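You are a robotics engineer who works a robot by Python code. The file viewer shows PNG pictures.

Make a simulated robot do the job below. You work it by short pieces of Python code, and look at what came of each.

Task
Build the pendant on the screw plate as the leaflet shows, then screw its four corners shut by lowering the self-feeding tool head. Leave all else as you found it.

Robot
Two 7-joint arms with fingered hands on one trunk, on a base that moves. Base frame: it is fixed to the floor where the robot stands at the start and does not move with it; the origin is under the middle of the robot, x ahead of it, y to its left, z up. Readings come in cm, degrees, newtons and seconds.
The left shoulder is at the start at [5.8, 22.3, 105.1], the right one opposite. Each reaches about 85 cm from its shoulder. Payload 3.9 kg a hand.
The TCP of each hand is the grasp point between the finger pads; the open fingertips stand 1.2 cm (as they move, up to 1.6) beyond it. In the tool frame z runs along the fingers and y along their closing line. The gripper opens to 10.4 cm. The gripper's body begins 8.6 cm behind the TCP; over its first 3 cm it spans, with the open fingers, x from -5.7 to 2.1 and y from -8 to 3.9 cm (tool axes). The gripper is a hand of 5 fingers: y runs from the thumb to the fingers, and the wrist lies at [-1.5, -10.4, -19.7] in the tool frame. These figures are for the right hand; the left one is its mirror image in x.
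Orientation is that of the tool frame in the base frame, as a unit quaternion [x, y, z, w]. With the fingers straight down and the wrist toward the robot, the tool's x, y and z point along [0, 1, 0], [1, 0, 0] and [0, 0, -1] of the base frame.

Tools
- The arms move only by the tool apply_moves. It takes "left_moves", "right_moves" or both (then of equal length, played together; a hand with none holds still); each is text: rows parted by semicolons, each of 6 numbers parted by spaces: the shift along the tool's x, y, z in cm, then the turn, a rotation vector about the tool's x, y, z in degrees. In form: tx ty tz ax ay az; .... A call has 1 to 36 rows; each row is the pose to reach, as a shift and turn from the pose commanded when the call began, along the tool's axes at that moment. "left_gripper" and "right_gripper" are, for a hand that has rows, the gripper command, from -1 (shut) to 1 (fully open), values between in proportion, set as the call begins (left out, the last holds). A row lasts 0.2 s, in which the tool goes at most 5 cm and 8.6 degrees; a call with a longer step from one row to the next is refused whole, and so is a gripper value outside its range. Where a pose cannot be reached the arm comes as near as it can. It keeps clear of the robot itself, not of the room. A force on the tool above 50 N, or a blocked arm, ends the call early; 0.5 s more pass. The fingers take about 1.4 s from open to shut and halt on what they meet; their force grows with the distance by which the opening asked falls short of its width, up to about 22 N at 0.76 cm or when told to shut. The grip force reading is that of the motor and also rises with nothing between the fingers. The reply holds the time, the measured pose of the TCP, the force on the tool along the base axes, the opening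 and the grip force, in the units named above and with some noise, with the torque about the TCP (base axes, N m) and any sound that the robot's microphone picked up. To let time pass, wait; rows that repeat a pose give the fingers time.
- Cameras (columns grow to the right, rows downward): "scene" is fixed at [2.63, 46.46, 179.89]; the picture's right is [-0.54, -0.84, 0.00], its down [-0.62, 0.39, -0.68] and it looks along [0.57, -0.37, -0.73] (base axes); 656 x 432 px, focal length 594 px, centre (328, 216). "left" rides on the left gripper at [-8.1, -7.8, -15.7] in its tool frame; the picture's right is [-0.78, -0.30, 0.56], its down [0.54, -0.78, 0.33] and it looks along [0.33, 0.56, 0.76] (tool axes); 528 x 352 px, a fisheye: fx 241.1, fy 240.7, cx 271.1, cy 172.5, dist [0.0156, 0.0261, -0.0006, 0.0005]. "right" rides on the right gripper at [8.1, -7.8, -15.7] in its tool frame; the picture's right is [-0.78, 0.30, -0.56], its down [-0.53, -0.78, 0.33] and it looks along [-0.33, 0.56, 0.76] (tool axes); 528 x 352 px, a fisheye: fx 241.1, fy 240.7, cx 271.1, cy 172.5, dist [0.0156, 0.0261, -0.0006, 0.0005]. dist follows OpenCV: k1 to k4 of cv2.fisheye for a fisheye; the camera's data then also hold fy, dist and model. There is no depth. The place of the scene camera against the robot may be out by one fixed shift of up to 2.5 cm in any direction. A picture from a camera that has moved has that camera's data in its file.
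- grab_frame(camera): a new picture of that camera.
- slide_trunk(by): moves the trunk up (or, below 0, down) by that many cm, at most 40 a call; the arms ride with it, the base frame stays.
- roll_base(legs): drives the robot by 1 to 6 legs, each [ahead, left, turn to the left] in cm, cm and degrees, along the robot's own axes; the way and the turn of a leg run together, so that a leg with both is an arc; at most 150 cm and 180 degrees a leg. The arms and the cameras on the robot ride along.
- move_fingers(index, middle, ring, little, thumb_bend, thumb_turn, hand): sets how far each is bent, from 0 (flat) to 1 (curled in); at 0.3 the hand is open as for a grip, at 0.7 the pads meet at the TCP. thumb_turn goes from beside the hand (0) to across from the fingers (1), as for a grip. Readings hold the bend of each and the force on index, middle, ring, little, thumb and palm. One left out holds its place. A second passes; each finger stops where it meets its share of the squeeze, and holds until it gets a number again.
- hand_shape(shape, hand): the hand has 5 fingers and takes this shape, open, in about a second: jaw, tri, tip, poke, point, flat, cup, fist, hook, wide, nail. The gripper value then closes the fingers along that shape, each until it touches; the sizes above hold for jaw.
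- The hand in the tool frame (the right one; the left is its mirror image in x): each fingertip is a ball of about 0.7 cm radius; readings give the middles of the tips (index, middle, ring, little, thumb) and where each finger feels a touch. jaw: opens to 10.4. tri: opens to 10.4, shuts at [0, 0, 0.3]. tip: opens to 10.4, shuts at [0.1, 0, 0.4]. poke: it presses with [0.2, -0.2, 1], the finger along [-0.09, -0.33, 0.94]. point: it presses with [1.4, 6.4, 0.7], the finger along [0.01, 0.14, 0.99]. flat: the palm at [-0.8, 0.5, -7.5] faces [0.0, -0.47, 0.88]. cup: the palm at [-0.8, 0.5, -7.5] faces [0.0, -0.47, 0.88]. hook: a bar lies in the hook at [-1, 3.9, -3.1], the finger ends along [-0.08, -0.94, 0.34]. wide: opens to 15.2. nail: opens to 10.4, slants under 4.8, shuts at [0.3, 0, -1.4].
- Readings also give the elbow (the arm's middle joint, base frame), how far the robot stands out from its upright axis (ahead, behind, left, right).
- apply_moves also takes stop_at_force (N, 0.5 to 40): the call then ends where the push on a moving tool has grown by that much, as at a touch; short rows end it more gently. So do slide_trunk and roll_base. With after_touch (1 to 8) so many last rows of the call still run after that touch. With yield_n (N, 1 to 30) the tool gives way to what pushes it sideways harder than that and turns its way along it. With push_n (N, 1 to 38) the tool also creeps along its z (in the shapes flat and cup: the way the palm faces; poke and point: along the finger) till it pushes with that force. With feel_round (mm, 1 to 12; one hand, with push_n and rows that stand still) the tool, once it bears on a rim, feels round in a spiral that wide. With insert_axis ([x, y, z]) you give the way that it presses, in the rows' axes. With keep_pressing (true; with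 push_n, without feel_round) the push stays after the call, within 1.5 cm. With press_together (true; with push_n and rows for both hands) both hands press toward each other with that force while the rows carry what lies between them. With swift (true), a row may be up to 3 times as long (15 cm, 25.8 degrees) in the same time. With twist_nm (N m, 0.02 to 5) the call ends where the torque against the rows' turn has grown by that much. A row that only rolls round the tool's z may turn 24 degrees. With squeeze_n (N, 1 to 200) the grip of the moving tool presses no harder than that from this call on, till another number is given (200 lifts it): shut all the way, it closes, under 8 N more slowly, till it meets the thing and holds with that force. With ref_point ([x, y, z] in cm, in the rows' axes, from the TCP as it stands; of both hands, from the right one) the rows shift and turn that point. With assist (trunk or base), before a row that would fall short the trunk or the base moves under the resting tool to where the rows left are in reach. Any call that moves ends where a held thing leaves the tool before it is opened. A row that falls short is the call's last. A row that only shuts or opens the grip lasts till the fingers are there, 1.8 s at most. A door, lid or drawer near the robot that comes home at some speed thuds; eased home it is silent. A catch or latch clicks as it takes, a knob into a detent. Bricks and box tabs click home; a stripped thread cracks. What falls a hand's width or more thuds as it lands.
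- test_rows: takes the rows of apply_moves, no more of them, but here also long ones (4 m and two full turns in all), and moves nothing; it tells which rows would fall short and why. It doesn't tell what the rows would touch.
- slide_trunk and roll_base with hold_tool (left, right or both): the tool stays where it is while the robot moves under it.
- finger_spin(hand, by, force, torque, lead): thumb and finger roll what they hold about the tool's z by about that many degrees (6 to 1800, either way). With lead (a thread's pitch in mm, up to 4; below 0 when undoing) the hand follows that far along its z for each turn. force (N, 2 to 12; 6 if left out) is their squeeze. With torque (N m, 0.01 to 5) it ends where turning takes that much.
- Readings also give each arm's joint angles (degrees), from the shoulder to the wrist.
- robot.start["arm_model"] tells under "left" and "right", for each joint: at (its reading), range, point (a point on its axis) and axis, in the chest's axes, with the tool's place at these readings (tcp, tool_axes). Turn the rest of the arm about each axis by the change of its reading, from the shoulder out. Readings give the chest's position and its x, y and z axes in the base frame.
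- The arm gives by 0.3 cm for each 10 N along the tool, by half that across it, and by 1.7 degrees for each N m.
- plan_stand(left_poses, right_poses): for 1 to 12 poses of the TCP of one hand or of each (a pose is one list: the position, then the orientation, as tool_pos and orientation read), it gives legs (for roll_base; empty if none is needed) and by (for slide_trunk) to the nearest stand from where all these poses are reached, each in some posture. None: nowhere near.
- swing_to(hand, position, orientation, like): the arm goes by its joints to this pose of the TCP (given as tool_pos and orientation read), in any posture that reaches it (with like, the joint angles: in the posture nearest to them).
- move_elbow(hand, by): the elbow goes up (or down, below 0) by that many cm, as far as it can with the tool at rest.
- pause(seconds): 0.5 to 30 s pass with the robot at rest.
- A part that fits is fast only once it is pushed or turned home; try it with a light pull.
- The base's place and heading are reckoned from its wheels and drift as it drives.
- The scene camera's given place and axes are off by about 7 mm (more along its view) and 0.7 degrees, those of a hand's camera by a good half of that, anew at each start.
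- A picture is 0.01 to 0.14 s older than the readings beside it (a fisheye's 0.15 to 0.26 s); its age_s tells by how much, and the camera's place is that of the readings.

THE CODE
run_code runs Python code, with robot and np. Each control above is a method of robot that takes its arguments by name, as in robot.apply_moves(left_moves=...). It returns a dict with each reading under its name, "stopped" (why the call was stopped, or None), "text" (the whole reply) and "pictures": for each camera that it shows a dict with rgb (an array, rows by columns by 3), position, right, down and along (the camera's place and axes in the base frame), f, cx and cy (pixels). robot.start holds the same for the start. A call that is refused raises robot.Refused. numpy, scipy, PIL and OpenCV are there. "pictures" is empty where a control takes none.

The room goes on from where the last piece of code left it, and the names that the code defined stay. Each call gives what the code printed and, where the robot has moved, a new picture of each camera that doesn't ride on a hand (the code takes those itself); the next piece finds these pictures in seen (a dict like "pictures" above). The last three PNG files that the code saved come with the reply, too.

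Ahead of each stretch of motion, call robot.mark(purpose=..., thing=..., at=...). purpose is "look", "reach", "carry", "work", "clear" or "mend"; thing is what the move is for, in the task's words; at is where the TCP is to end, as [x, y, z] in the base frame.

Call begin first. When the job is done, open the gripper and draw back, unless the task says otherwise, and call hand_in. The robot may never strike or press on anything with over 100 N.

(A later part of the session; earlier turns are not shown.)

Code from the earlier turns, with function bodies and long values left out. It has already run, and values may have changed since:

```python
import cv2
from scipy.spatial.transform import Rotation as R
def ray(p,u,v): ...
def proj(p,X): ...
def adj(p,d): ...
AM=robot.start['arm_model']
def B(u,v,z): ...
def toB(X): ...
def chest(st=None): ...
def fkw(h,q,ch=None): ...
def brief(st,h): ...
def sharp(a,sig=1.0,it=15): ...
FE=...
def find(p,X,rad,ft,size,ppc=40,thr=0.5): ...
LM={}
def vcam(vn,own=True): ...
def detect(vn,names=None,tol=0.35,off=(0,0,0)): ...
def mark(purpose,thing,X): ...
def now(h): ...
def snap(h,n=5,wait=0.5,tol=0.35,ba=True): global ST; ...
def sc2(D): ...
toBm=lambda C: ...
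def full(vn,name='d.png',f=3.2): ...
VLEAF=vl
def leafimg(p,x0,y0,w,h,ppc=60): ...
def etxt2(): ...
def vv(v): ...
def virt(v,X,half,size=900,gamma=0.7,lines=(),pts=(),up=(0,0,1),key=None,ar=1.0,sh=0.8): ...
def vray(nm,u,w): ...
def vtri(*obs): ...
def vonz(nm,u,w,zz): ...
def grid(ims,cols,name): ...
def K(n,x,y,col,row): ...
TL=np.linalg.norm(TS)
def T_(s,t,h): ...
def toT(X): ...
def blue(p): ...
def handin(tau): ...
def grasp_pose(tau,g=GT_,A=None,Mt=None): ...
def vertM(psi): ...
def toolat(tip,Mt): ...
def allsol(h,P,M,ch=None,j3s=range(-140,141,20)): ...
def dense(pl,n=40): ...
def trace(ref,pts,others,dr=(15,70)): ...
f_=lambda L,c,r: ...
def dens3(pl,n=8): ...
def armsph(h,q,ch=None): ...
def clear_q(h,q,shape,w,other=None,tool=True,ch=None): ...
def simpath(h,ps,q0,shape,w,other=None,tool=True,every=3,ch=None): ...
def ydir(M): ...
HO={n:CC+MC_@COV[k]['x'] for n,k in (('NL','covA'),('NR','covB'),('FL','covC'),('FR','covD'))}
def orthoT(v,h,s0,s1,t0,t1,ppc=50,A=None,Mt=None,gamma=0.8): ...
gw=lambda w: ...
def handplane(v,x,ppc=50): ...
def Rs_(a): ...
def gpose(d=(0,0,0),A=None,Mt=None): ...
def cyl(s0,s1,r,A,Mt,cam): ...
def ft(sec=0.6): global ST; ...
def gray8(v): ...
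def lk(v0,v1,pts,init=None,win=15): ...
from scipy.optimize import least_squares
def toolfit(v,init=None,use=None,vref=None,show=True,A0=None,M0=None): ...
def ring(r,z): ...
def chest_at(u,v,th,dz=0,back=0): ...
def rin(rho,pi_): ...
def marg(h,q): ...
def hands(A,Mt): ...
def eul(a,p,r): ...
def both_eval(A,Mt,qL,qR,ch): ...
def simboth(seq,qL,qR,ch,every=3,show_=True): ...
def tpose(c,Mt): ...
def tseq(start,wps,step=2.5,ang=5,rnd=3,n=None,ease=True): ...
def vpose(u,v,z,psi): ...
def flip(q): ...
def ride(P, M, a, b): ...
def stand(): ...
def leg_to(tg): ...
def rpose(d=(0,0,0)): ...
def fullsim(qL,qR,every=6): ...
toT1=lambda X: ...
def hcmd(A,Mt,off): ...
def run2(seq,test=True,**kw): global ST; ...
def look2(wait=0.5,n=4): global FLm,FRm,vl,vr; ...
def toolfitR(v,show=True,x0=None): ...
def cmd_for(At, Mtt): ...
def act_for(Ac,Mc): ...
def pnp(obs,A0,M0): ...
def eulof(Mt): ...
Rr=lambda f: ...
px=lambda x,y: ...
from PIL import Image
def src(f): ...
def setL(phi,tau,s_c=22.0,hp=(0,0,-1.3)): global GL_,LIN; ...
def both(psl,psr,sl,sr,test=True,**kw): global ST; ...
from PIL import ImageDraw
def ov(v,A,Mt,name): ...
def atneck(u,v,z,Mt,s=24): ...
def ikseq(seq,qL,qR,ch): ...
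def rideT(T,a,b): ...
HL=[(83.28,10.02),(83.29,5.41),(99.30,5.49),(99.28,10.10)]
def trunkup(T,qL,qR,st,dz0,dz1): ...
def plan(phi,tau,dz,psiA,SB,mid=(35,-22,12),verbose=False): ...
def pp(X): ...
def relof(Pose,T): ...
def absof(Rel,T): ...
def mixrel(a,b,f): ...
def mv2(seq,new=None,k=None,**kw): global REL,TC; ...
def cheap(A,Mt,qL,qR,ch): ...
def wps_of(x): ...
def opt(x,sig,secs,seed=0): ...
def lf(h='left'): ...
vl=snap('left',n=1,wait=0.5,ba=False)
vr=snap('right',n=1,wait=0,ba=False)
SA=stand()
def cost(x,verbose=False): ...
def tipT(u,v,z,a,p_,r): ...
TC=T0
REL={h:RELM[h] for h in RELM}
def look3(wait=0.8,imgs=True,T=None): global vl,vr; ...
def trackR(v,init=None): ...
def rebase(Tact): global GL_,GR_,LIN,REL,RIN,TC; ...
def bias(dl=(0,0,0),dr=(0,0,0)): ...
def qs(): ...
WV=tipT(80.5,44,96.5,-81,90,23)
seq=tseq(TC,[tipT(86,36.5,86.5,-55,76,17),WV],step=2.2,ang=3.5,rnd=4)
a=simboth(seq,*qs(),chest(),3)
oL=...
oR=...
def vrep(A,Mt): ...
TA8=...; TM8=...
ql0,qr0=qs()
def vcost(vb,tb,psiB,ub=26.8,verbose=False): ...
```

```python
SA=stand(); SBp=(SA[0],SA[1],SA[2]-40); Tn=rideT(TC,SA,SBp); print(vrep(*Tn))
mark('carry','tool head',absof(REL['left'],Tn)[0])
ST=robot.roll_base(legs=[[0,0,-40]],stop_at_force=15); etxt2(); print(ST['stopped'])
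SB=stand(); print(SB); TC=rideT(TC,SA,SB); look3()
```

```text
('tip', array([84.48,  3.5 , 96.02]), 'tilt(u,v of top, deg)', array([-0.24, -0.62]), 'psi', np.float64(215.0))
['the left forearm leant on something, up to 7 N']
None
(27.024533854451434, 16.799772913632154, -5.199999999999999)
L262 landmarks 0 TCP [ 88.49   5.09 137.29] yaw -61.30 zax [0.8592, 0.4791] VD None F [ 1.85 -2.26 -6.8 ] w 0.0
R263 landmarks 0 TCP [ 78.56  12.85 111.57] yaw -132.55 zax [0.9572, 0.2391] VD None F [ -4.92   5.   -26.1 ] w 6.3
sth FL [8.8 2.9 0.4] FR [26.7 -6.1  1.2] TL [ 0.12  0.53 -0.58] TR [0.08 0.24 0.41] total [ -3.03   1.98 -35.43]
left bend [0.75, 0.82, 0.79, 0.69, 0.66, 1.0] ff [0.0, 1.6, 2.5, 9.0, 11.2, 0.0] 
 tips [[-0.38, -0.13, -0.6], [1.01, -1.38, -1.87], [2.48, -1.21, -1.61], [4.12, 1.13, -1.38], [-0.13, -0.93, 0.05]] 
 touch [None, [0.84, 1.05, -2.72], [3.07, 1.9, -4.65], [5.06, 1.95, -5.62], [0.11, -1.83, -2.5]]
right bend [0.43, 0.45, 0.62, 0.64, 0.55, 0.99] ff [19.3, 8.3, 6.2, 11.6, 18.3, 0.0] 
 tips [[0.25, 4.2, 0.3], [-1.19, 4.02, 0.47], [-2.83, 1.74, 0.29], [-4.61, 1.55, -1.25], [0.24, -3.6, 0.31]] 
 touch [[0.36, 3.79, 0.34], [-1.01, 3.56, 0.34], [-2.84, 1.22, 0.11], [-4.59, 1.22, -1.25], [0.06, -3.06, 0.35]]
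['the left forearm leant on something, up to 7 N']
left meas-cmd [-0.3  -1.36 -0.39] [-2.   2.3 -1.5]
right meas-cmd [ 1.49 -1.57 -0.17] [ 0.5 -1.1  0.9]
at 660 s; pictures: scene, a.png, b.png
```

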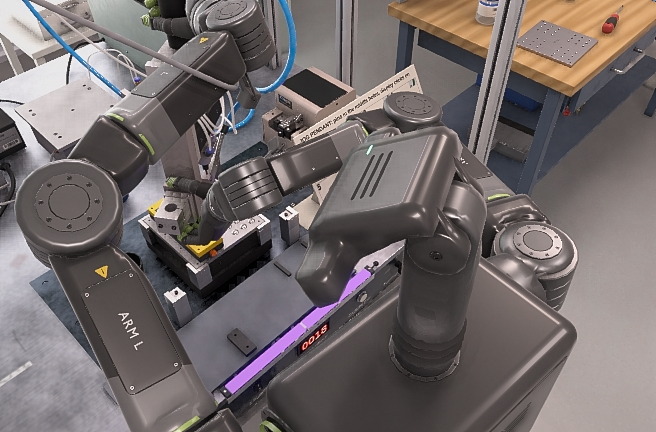

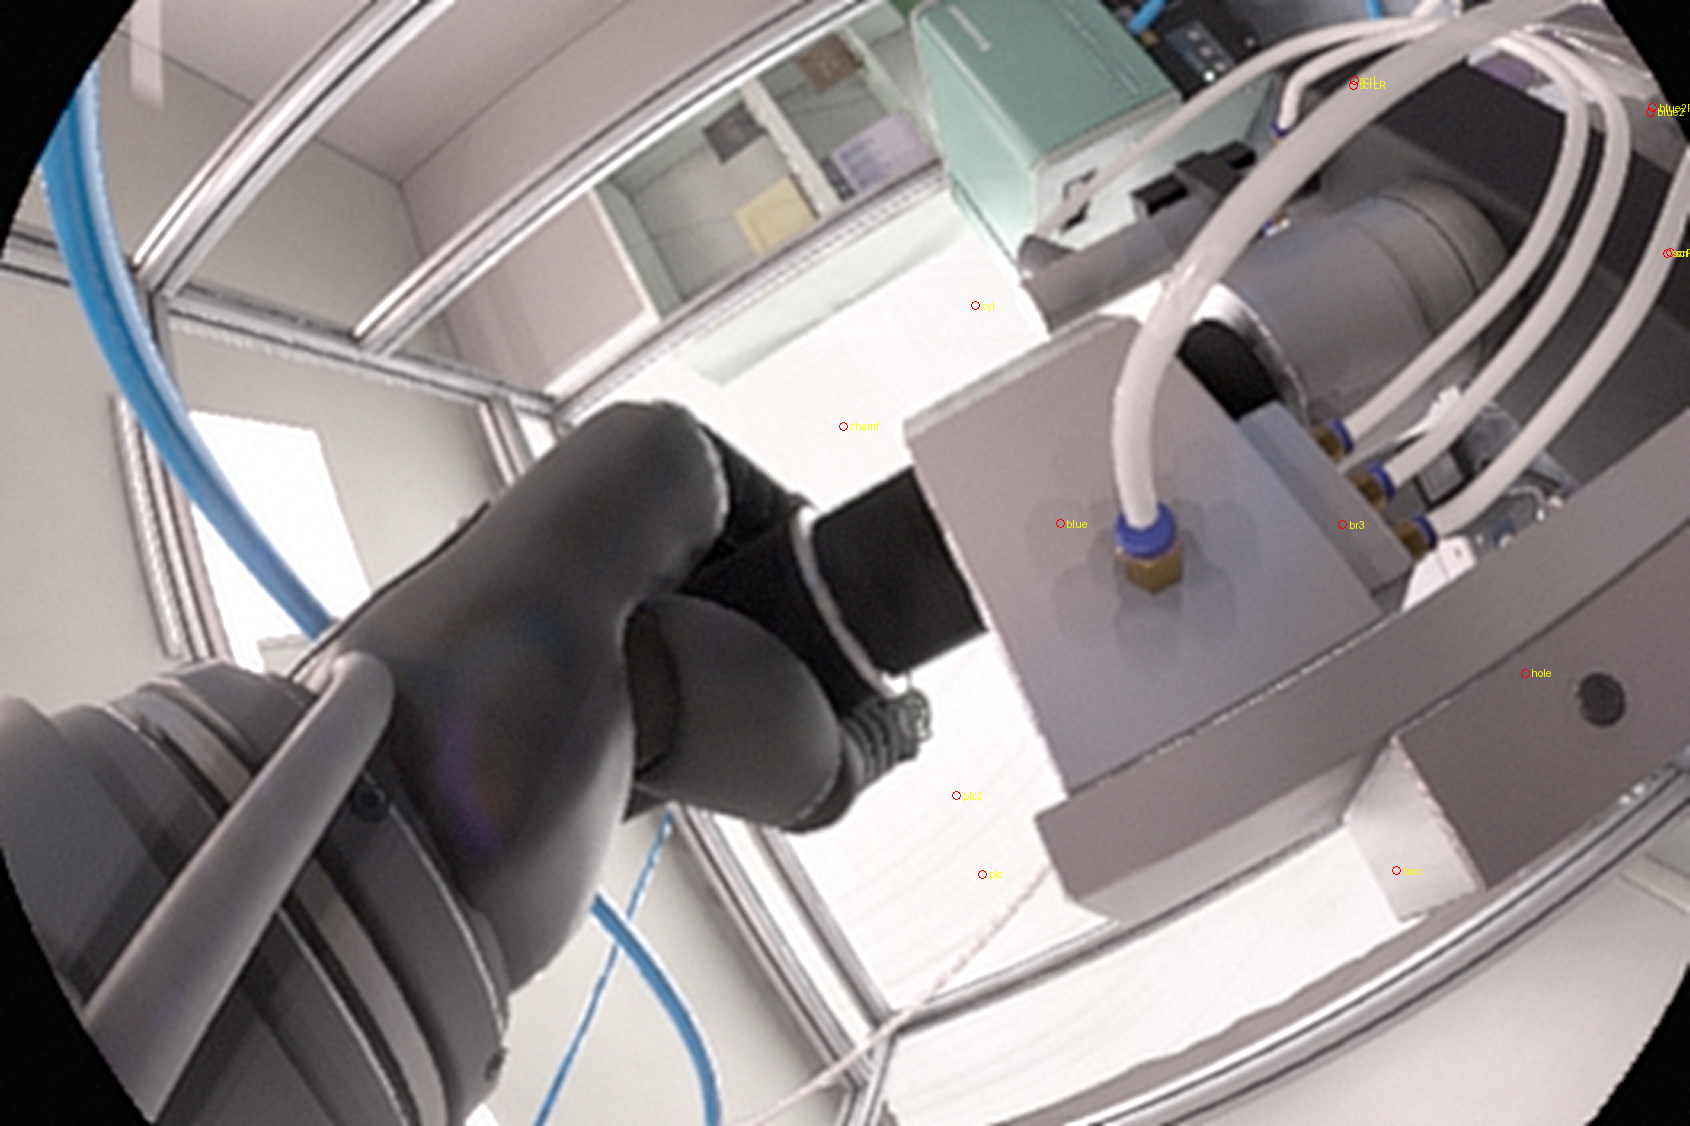

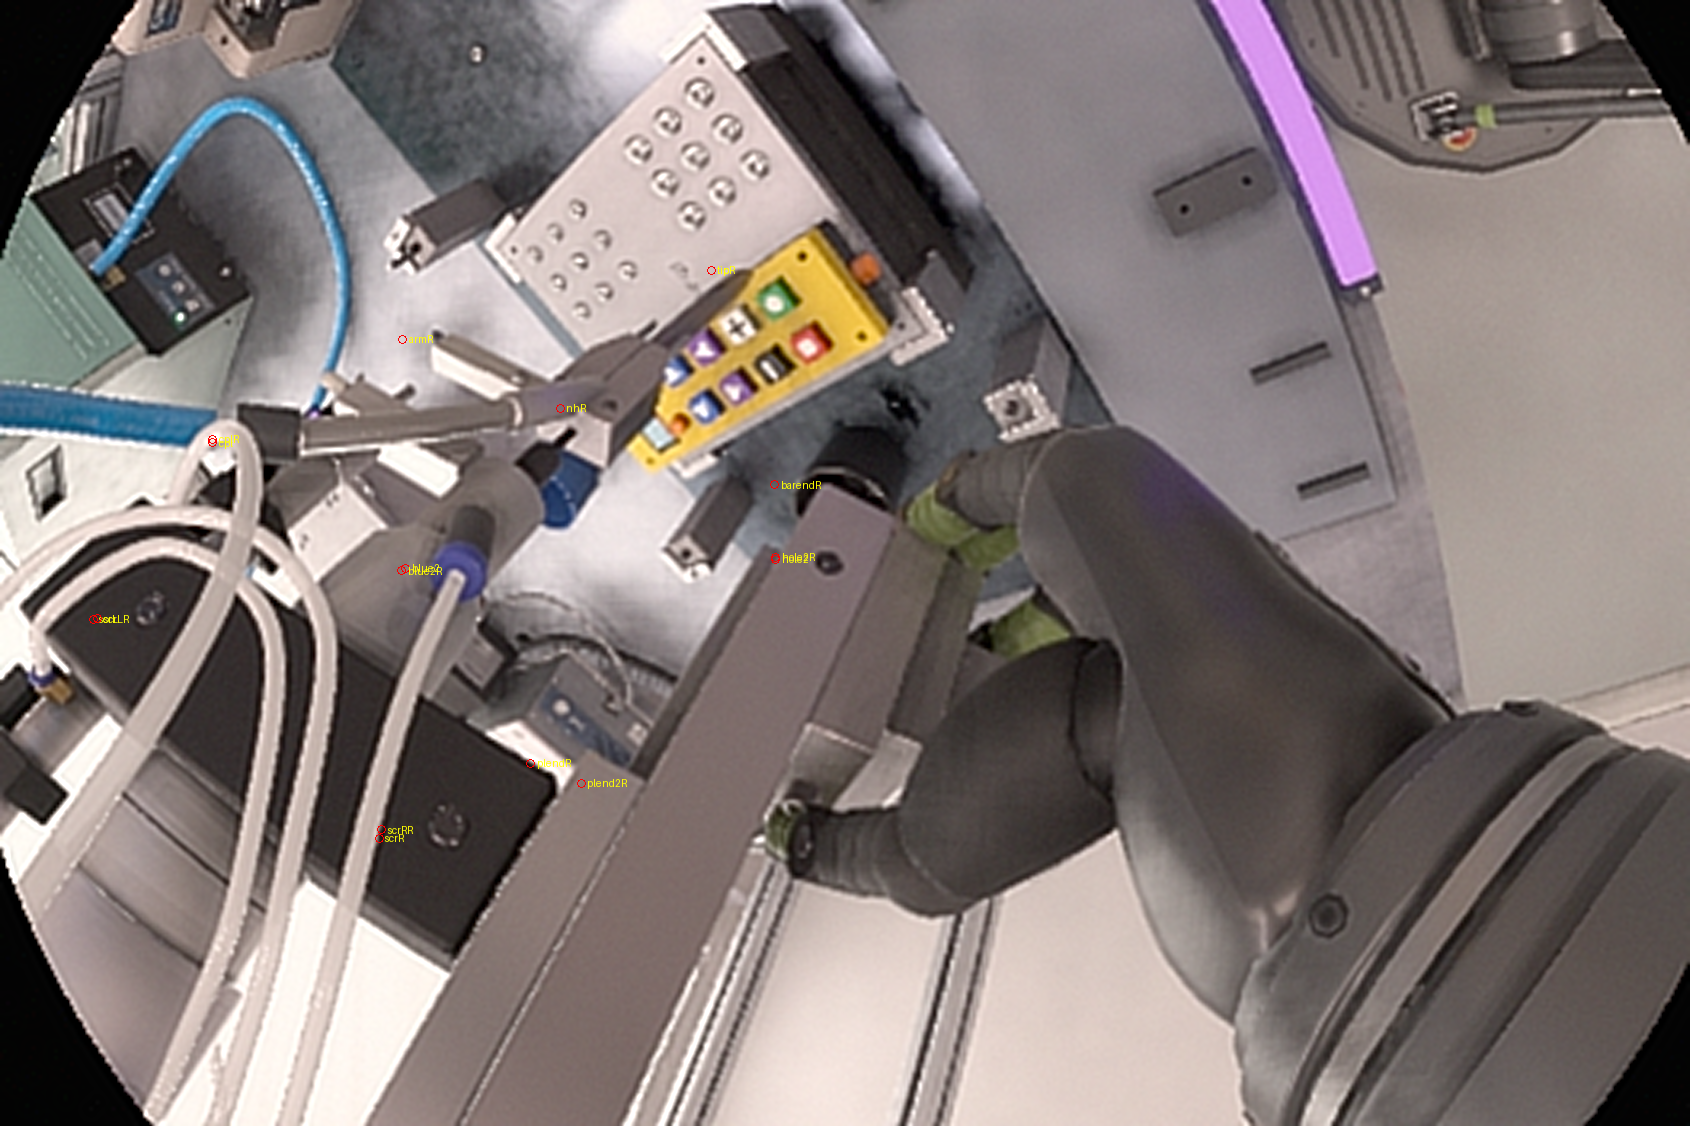

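```python
Image.fromarray(seen['scene']['rgb']).crop((0,0,340,270)).resize((1530,1215),Image.LANCZOS).save('c.png')
print(ST['left_joint angles'],ST['right_joint angles'],toB(ST['left_elbow']),toB(ST['right_elbow']))
ql,qr=qs(); print([toB(p_) for p_ in fkw('left',ql)[2]])
print(toB(seen['scene']['position']))
for p_ in ((55,2),(100,28),(170,60),(235,88)): print(p_,np.round(toB(ray(seen['scene'],*p_)),3))
```

```text
[119.5, -1.0, -90.3, 70.9, 40.4, -72.4, -7.7] [87.2, 21.9, -80.3, 114.1, -132.6, 88.4, 66.5] [ 58.61  33.72 137.45] [ 56.52 -18.62 120.54]
[array([ 29.86,  32.  , 121.83]), array([ 30.47,  38.92, 121.84]), array([ 39.05,  37.99, 126.54]), array([ 58.87,  33.83, 137.47]), array([ 62.44,  24.9 , 139.77]), array([ 66.37,   4.93, 142.71]), array([ 71.73,   4.13, 141.79])]
[ 12.79  44.75 179.89]
(55, 2) [ 0.86 -0.3  -0.42]
(100, 28) [ 0.82 -0.34 -0.46]
(170, 60) [ 0.75 -0.4  -0.52]
(235, 88) [ 0.68 -0.47 -0.57]
at 660 s; pictures: c.png
```

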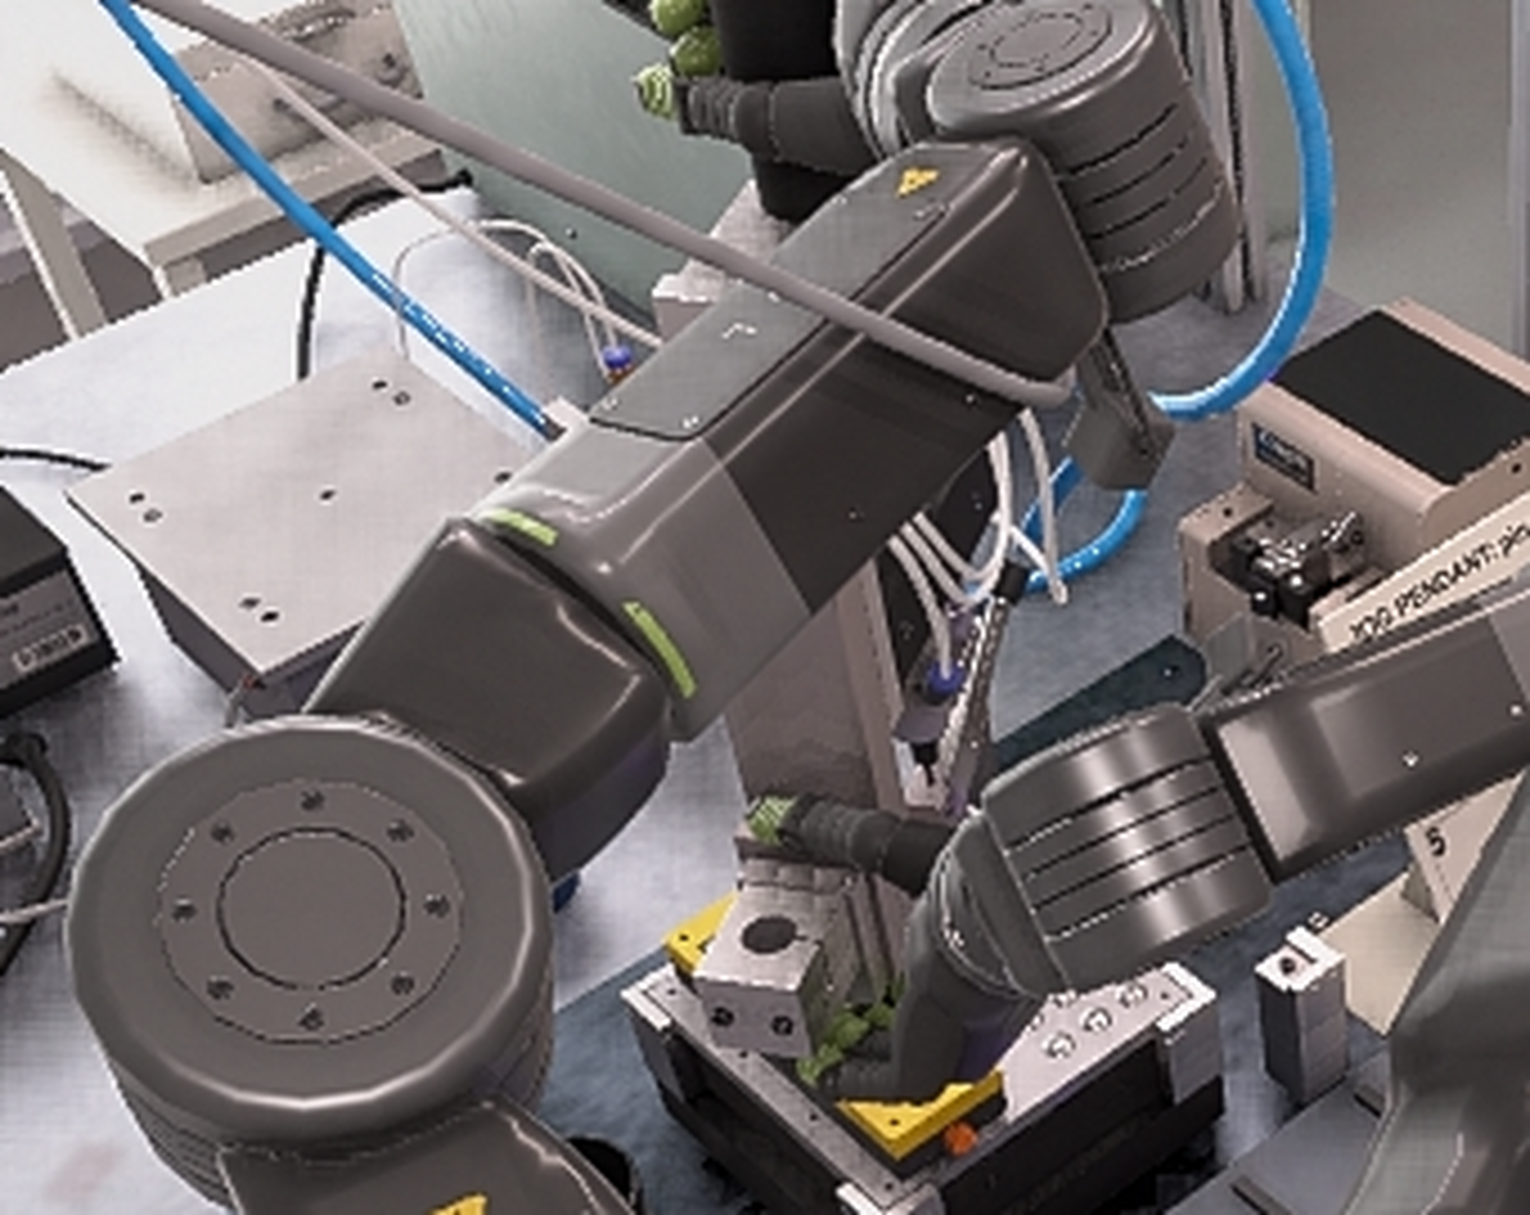

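```python
ST=robot.move_fingers(hand='left',index=1,middle=1,ring=1,thumb_bend=1); brief(ST,'left'); brief(ST,'right'); lf(); etxt2()
CH_now=chest(); x_,y_,HD0=ST['robot x, y, heading']; BC=np.array([x_,y_,0]); SB=stand(); ql0,qr0=qs()
AN=B(58,56.5,186); Pl,Ml=now('left'); W2h=Ml.T@(B(68,1,135.5)-Pl); print(W2h)
def cordd(A,Mt): (P,M),_=hands(A,Mt); return np.linalg.norm(P+M@W2h-AN)
def vcost(vb,tb,psis,ub=27,verbose=False,order=(1,0,3,2)):
    S2=(ub,vb,tb); TB=rideT(TC,SB,S2); chb=chest_at(*S2); ql,qr=ql0,qr0; mm=(99,); me=0; wd=99
    W=[vpose(*HL[i],92,p_) for i,p_ in zip(order,psis)]
    s2=tseq(TB,W,step=6,ang=8,ease=False)
    for A,Mt in s2:
        ql,qr,el,er,d=cheap(A,Mt,ql,qr,chb); me=max(me,el,er); d.pop('LR'); wd=min(wd,min(d.values()))
        for h,q in (('left',ql),('right',qr)):
            rg=np.array(AM[h]['range']); m=np.minimum(q-rg[:,0],rg[:,1]-q); m[3]=min(m[3],q[3]-25); mm=min(mm,(round(float(m.min()),1),h[0],int(m.argmin())+1))
        if verbose: print(np.round(toB(A+Mt[:,0]*TL)),np.round(ql),np.round(qr),round(el,1),round(er,1))
    return mm,round(float(me),1),round(float(wd),1),[round(float(cordd(*w)),1) for w in W]
print(cordd(*TC))
for vb,tb in ((16.8,-5.2),(16.8,-10),(22,-10),(22,-15),(27,-15),(27,-22),(32,-25)):
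    for psis in ((200,200,195,190),(195,195,190,185),(185,185,180,180)): print(vb,tb,psis,vcost(vb,tb,psis))
```

```text
left t 661.3 B [ 88.42   4.92 137.2 ] yaw -62.0 zax [ 0.86  0.47 -0.18] F [ 1.77 -2.14 -7.3 ] T [ 0.96  0.13 -0.05] w 0.0 gf 20.4 ff [0.0, 1.3, 8.0, 12.1, 19.9, 0.0]
   q [119.5, -0.7, -90.0, 71.2, 40.8, -72.0, -8.3] elbow [ 58.6   34.2  137.73] tips [-0.59, -0.24, -0.67] [-0.12, -1.0, 0.37] stopped: None
right t 661.3 B [ 78.49  12.68 111.37] yaw -132.5 zax [ 0.96  0.24 -0.17] F [ -4.5   4.6 -27.4] T [-0.27 -0.44 -0.15] w 6.3 gf 32.3 ff [19.4, 8.4, 6.5, 11.9, 17.9, 0.0]
   q [87.2, 21.9, -80.4, 114.1, -132.7, 88.5, 66.6] elbow [ 56.52 -18.62 120.54] tips [0.25, 4.2, 0.3] [0.24, -3.6, 0.31] stopped: None
left bend [0.76, 0.82, 0.81, 0.71, 0.68, 1.0] ff [0.0, 1.3, 8.0, 12.1, 19.9, 0.0] 
 tips [[-0.59, -0.24, -0.67], [0.98, -1.39, -2.01], [2.43, -1.44, -1.99], [4.2, 0.9, -1.48], [-0.12, -1.0, 0.37]] 
 touch [None, [0.84, 0.86, -2.62], [2.81, 0.93, -3.02], [4.98, 1.77, -5.71], [0.12, -1.92, -2.71]]
['the left forearm leant on something, up to 6 N']
[ -5.59  -6.05 -19.22]
76.42720791827165
16.8 -5.2 (200, 200, 195, 190) ((8.6, 'r', 2), 0.0, 7.5, [74.0, 71.0, 73.9, 75.9])
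16.8 -5.2 (195, 195, 190, 185) ((-0.8, 'r', 4), 0.3, 6.2, [73.1, 70.2, 73.2, 75.2])
16.8 -5.2 (185, 185, 180, 180) ((3.9, 'r', 4), 3.4, 4.4, [71.4, 68.6, 72.0, 74.6])
16.8 -10 (200, 200, 195, 190) ((2.1, 'r', 2), 1.1, 6.8, [74.0, 71.0, 73.9, 75.9])
16.8 -10 (195, 195, 190, 185) ((4.2, 'r', 2), 2.4, 5.9, [73.1, 70.2, 73.2, 75.2])
16.8 -10 (185, 185, 180, 180) ((3.6, 'r', 2), 5.2, 4.0, [71.4, 68.6, 72.0, 74.6])
22 -10 (200, 200, 195, 190) ((10.2, 'l', 4), 0.0, 6.7, [74.0, 71.0, 73.9, 75.9])
22 -10 (195, 195, 190, 185) ((0.4, 'r', 4), 0.0, 5.7, [73.1, 70.2, 73.2, 75.2])
22 -10 (185, 185, 180, 180) ((3.9, 'r', 4), 2.7, 3.5, [71.4, 68.6, 72.0, 74.6])
22 -15 (200, 200, 195, 190) ((2.6, 'r', 2), 0.3, 6.2, [74.0, 71.0, 73.9, 75.9])
22 -15 (195, 195, 190, 185) ((3.3, 'r', 2), 1.9, 4.9, [73.1, 70.2, 73.2, 75.2])
22 -15 (185, 185, 180, 180) ((3.3, 'r', 2), 4.5, 2.8, [71.4, 68.6, 72.0, 74.6])
27 -15 (200, 200, 195, 190) ((4.0, 'l', 4), 0.0, 6.4, [74.0, 71.0, 73.9, 75.9])
27 -15 (195, 195, 190, 185) ((0.1, 'r', 4), 0.0, 4.9, [73.1, 70.2, 73.2, 75.2])
27 -15 (185, 185, 180, 180) ((-0.9, 'r', 4), 1.9, 2.6, [71.4, 68.6, 72.0, 74.6])
27 -22 (200, 200, 195, 190) ((4.6, 'r', 2), 1.5, 5.8, [74.0, 71.0, 73.9, 75.9])
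27 -22 (195, 195, 190, 185) ((5.7, 'r', 2), 3.2, 4.8, [73.1, 70.2, 73.2, 75.2])
27 -22 (185, 185, 180, 180) ((5.7, 'r', 2), 6.1, 2.9, [71.4, 68.6, 72.0, 74.6])
32 -25 (200, 200, 195, 190) ((4.3, 'r', 2), 1.0, 4.5, [74.0, 71.0, 73.9, 75.9])
32 -25 (195, 195, 190, 185) ((2.6, 'r', 2), 2.1, 3.5, [73.1, 70.2, 73.2, 75.2])
32 -25 (185, 185, 180, 180) ((3.4, 'r', 2), 4.5, 1.8, [71.4, 68.6, 72.0, 74.6])
at 661 s; pictures: scene
```

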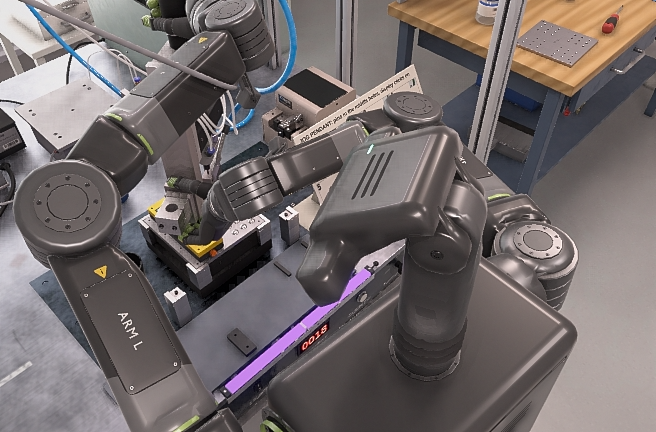

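```python
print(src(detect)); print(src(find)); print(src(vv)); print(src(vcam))
print({k:(np.round(toB(v['X'] if isinstance(v,dict) else v[0]),2).tolist()) for k,v in list(LM.items())[:200]} if True else '')
print(list(LM.items())[0]); print(HO)
```

```text
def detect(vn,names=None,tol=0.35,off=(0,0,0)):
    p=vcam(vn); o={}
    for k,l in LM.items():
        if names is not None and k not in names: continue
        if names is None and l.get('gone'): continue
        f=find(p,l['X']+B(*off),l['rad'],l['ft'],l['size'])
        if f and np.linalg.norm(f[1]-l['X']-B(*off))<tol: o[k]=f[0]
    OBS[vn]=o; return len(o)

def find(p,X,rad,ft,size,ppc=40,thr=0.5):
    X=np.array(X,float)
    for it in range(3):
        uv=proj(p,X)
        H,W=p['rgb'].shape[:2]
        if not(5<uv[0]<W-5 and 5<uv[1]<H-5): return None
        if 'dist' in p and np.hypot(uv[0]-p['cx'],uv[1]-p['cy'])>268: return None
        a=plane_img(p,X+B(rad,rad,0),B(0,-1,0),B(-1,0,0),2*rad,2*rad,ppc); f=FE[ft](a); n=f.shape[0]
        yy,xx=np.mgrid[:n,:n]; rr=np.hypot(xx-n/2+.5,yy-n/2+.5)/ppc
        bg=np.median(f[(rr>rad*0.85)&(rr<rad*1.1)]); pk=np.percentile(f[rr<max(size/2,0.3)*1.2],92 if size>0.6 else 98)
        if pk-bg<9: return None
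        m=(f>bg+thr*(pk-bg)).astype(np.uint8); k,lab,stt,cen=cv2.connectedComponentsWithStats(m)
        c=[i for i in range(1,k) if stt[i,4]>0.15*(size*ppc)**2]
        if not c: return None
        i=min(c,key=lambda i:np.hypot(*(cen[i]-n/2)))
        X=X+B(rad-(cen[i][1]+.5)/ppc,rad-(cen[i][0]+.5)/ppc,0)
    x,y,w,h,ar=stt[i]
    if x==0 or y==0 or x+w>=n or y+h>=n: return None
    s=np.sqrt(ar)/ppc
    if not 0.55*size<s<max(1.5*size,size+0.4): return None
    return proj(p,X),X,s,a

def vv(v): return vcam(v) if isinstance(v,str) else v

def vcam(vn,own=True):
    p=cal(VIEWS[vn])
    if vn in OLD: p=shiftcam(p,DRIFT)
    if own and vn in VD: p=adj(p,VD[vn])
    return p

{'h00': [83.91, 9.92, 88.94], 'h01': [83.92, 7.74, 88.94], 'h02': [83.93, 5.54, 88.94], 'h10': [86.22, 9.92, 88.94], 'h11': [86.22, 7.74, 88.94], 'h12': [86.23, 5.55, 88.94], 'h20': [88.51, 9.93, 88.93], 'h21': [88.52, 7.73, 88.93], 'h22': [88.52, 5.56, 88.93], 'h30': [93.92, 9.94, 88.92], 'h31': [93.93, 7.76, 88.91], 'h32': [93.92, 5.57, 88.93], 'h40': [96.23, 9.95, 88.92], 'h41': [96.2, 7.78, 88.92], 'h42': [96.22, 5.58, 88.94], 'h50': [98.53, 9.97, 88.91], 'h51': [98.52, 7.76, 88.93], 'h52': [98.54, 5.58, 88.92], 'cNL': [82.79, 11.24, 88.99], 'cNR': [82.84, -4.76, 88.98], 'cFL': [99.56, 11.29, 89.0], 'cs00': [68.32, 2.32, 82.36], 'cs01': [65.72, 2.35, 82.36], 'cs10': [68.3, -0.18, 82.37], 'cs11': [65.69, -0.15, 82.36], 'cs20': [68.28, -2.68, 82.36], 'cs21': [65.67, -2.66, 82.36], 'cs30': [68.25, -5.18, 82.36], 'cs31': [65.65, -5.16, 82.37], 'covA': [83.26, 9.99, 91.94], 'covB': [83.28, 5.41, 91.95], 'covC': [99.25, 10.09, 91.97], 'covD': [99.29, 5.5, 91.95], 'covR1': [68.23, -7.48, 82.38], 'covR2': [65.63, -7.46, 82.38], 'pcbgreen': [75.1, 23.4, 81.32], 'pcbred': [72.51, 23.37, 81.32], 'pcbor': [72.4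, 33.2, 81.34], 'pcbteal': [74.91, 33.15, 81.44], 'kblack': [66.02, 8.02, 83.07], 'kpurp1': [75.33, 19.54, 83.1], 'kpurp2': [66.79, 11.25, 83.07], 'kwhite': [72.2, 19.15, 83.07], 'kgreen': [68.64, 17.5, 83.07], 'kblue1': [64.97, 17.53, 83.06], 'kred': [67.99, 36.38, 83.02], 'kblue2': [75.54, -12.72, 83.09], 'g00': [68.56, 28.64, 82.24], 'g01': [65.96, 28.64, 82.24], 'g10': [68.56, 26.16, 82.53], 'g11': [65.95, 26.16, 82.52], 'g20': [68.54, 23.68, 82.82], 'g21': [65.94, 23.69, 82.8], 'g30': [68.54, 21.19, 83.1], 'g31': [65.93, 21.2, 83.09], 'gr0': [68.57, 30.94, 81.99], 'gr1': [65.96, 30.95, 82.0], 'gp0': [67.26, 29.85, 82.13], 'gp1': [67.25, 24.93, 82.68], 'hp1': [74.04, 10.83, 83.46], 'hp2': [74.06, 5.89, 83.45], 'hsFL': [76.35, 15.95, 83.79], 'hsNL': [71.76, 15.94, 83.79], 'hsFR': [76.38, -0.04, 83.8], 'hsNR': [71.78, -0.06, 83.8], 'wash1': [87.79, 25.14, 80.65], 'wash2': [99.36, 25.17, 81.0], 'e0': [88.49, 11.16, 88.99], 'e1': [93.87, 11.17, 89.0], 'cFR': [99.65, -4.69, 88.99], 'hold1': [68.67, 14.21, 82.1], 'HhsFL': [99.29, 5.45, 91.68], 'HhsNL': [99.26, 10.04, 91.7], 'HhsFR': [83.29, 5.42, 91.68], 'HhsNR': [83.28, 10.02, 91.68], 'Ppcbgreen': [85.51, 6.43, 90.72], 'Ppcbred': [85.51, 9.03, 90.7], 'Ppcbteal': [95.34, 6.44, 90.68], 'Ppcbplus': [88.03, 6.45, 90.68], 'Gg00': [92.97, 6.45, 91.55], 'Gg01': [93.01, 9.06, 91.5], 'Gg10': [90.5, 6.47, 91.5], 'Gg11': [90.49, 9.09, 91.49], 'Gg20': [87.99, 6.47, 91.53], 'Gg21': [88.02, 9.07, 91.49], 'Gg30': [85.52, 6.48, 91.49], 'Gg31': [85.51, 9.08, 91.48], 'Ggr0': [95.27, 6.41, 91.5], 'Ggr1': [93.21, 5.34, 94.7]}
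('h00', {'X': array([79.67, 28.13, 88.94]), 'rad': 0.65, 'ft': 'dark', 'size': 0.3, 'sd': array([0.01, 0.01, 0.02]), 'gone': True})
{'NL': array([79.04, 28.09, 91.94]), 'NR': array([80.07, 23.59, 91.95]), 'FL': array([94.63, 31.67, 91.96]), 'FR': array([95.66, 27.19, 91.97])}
at 661 s; pictures: none, as the robot has not moved
```

```python
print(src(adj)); print(list(FE.keys())); print({k:(LM[k]['rad'],LM[k]['ft'],LM[k]['size']) for k in ('covA','cNL','cNR','cFR','hold1')})
vr=snap('right',n=4,wait=0.5,ba=False); print(toB(ST['left_mean force']),toB(ST['right_mean force']))
def cropv(v,x0,y0,w,h,f,name,marks=None,gam=0.75):
    a=vcam(v)['rgbf'][y0:y0+h,x0:x0+w]; im=Image.fromarray((np.clip(cv2.resize(sharp(a,0.8,10),None,fx=f,fy=f,interpolation=cv2.INTER_CUBIC)/255,0,1)**gam*255).astype(np.uint8)); d=ImageDraw.Draw(im)
    for k_,(q_,c_) in (marks or {}).items():
        x,y=(q_[0]-x0+.5)*f,(q_[1]-y0+.5)*f; d.ellipse([x-3,y-3,x+3,y+3],outline=c_); d.text((x+5,y-10),k_,fill=c_)
    im.save(name)
cropv(vr,140,5,170,150,9,'a.png')
```

```text
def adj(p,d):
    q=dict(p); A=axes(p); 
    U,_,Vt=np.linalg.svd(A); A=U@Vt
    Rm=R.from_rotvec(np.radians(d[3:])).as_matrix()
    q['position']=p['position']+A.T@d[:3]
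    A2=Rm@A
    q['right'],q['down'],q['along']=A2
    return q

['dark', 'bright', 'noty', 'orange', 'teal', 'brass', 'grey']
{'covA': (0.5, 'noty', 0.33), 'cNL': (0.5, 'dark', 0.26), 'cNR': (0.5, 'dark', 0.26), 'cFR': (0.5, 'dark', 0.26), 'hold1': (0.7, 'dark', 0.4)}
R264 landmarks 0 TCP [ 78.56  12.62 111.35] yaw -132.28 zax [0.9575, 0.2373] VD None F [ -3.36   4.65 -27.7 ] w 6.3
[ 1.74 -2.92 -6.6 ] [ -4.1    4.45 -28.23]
at 662 s; pictures: scene, a.png
```

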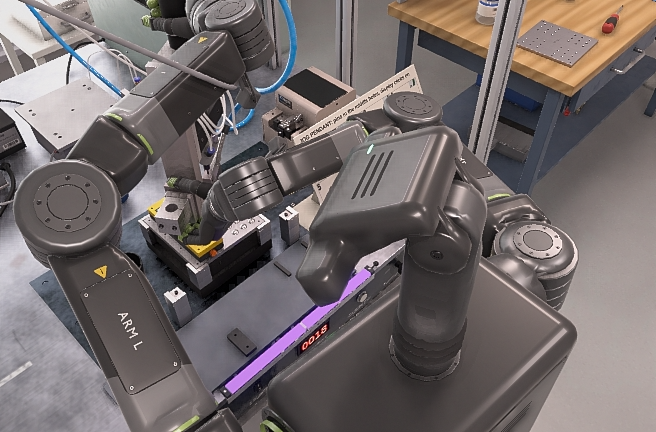

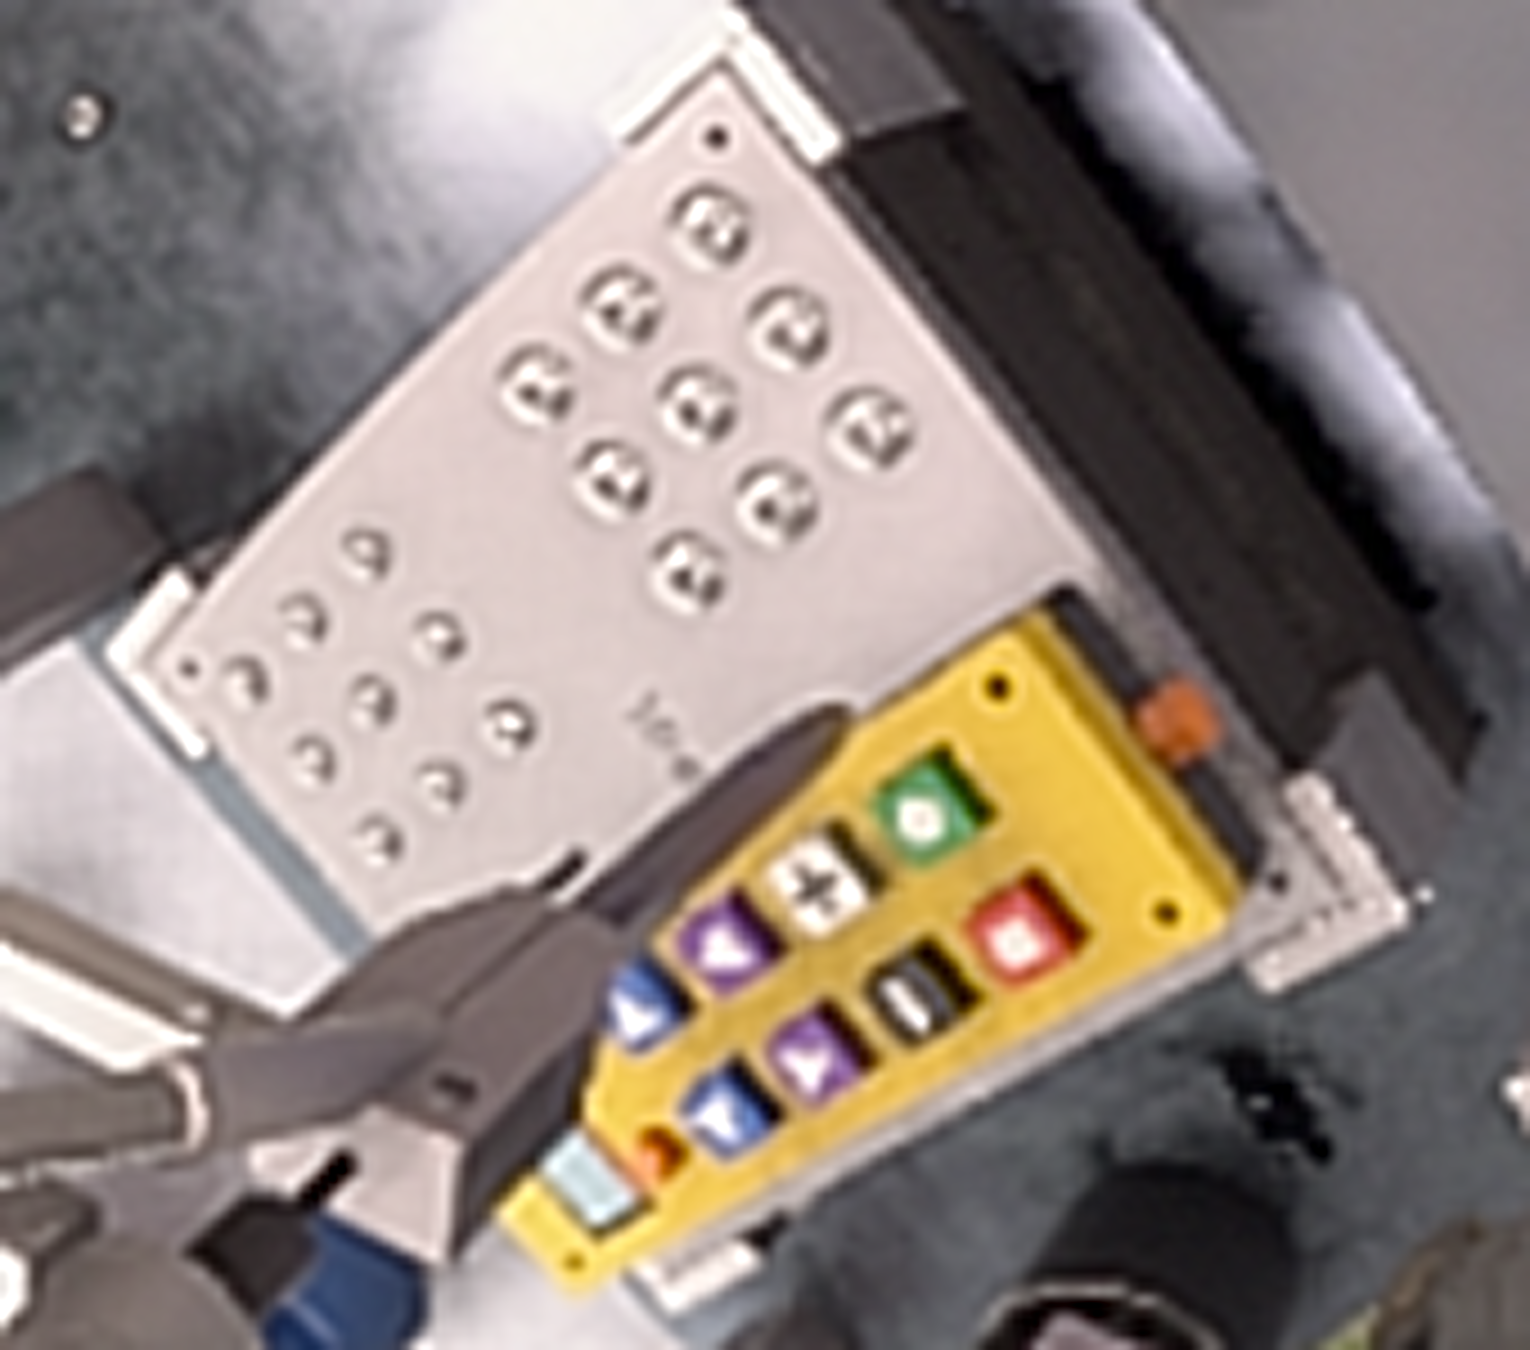

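```python
PC0=B(91,5,91)
def wcorr(p,x):   # camera moved rigidly by x (cm, deg) about the plate's middle
    Rm=R.from_rotvec(np.radians(x[3:])).as_matrix(); q=dict(p); q['position']=PC0+Rm@(p['position']-PC0)+x[:3]
    for k_ in ('right','down','along'): q[k_]=Rm@np.array(p[k_])
    return q
def wpose(T,x): Rm=R.from_rotvec(np.radians(x[3:])).as_matrix(); return (PC0+Rm@(T[0]-PC0)+x[:3],Rm@T[1])
def wposeinv(T,x): Rm=R.from_rotvec(np.radians(x[3:])).as_matrix(); return (PC0+Rm.T@(T[0]-PC0-x[:3]),Rm.T@T[1])
PLM=['covA','covB','covC','covD','cNL','cNR','cFR','cFL']
def regfit(p,obs,x0,show_=True):
    def f(x): q=wcorr(p,x); return np.r_[np.concatenate([proj(q,LM[k_]['X'])-o for k_,o in obs.items()])/0.25,x[2]/0.4,x[3:5]/0.5]
    r=least_squares(f,x0,loss='soft_l1',f_scale=1.5)
    if show_: print('reg',{k_:round(float(np.linalg.norm(e))*0.25,2) for k_,e in zip(obs,r.fun[:-3].reshape(-1,2))},'x',toB(r.x[:3]),np.round(r.x[3:],2))
    return r.x
def regist(v,x0,names=PLM,tols=(0.6,0.3,0.2)):
    p=vcam(v); x=np.array(x0,float)
    for i,tol in enumerate(tols):
        q=wcorr(p,x); obs={}
        for k_ in names:
            l=LM[k_]; f=find(q,l['X'],l['rad']*1.15,l['ft'],l['size']*1.15)
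            if f and np.linalg.norm(f[1]-l['X'])<tol: obs[k_]=f[0]
        x=regfit(p,obs,x,i==len(tols)-1)
    return x
c9=lambda x,y:np.array([x/9-.5+140,y/9-.5+5])
XW_=regfit(vcam(vr),dict(covB=c9(997,686),covA=c9(1167,913),covC=c9(575,1261),cNR=c9(716,136),cFR=c9(188,668),cNL=c9(1277,882)),np.zeros(6))
XW_=regist(vr,XW_)
ov(vr,*TC,'b.png')
cropv('R261',195,70,50,50,24,'a.png',gam=0.9); cropv('R246',190,58,50,50,24,'c.png',gam=1.0)
```

```text
reg {'covB': 0.2, 'covA': 0.2, 'covC': 0.02, 'cNR': 0.11, 'cFR': 0.05, 'cNL': 0.14} x [-0.06  0.55  0.07] [0.03 0.04 0.21]
reg {'covA': 0.07, 'covB': 0.11, 'covC': 0.03, 'cNR': 0.05, 'cFR': 0.01} x [-0.08  0.52  0.07] [-0.15  0.06  0.21]
at 662 s; pictures: b.png, a.png, c.png
```

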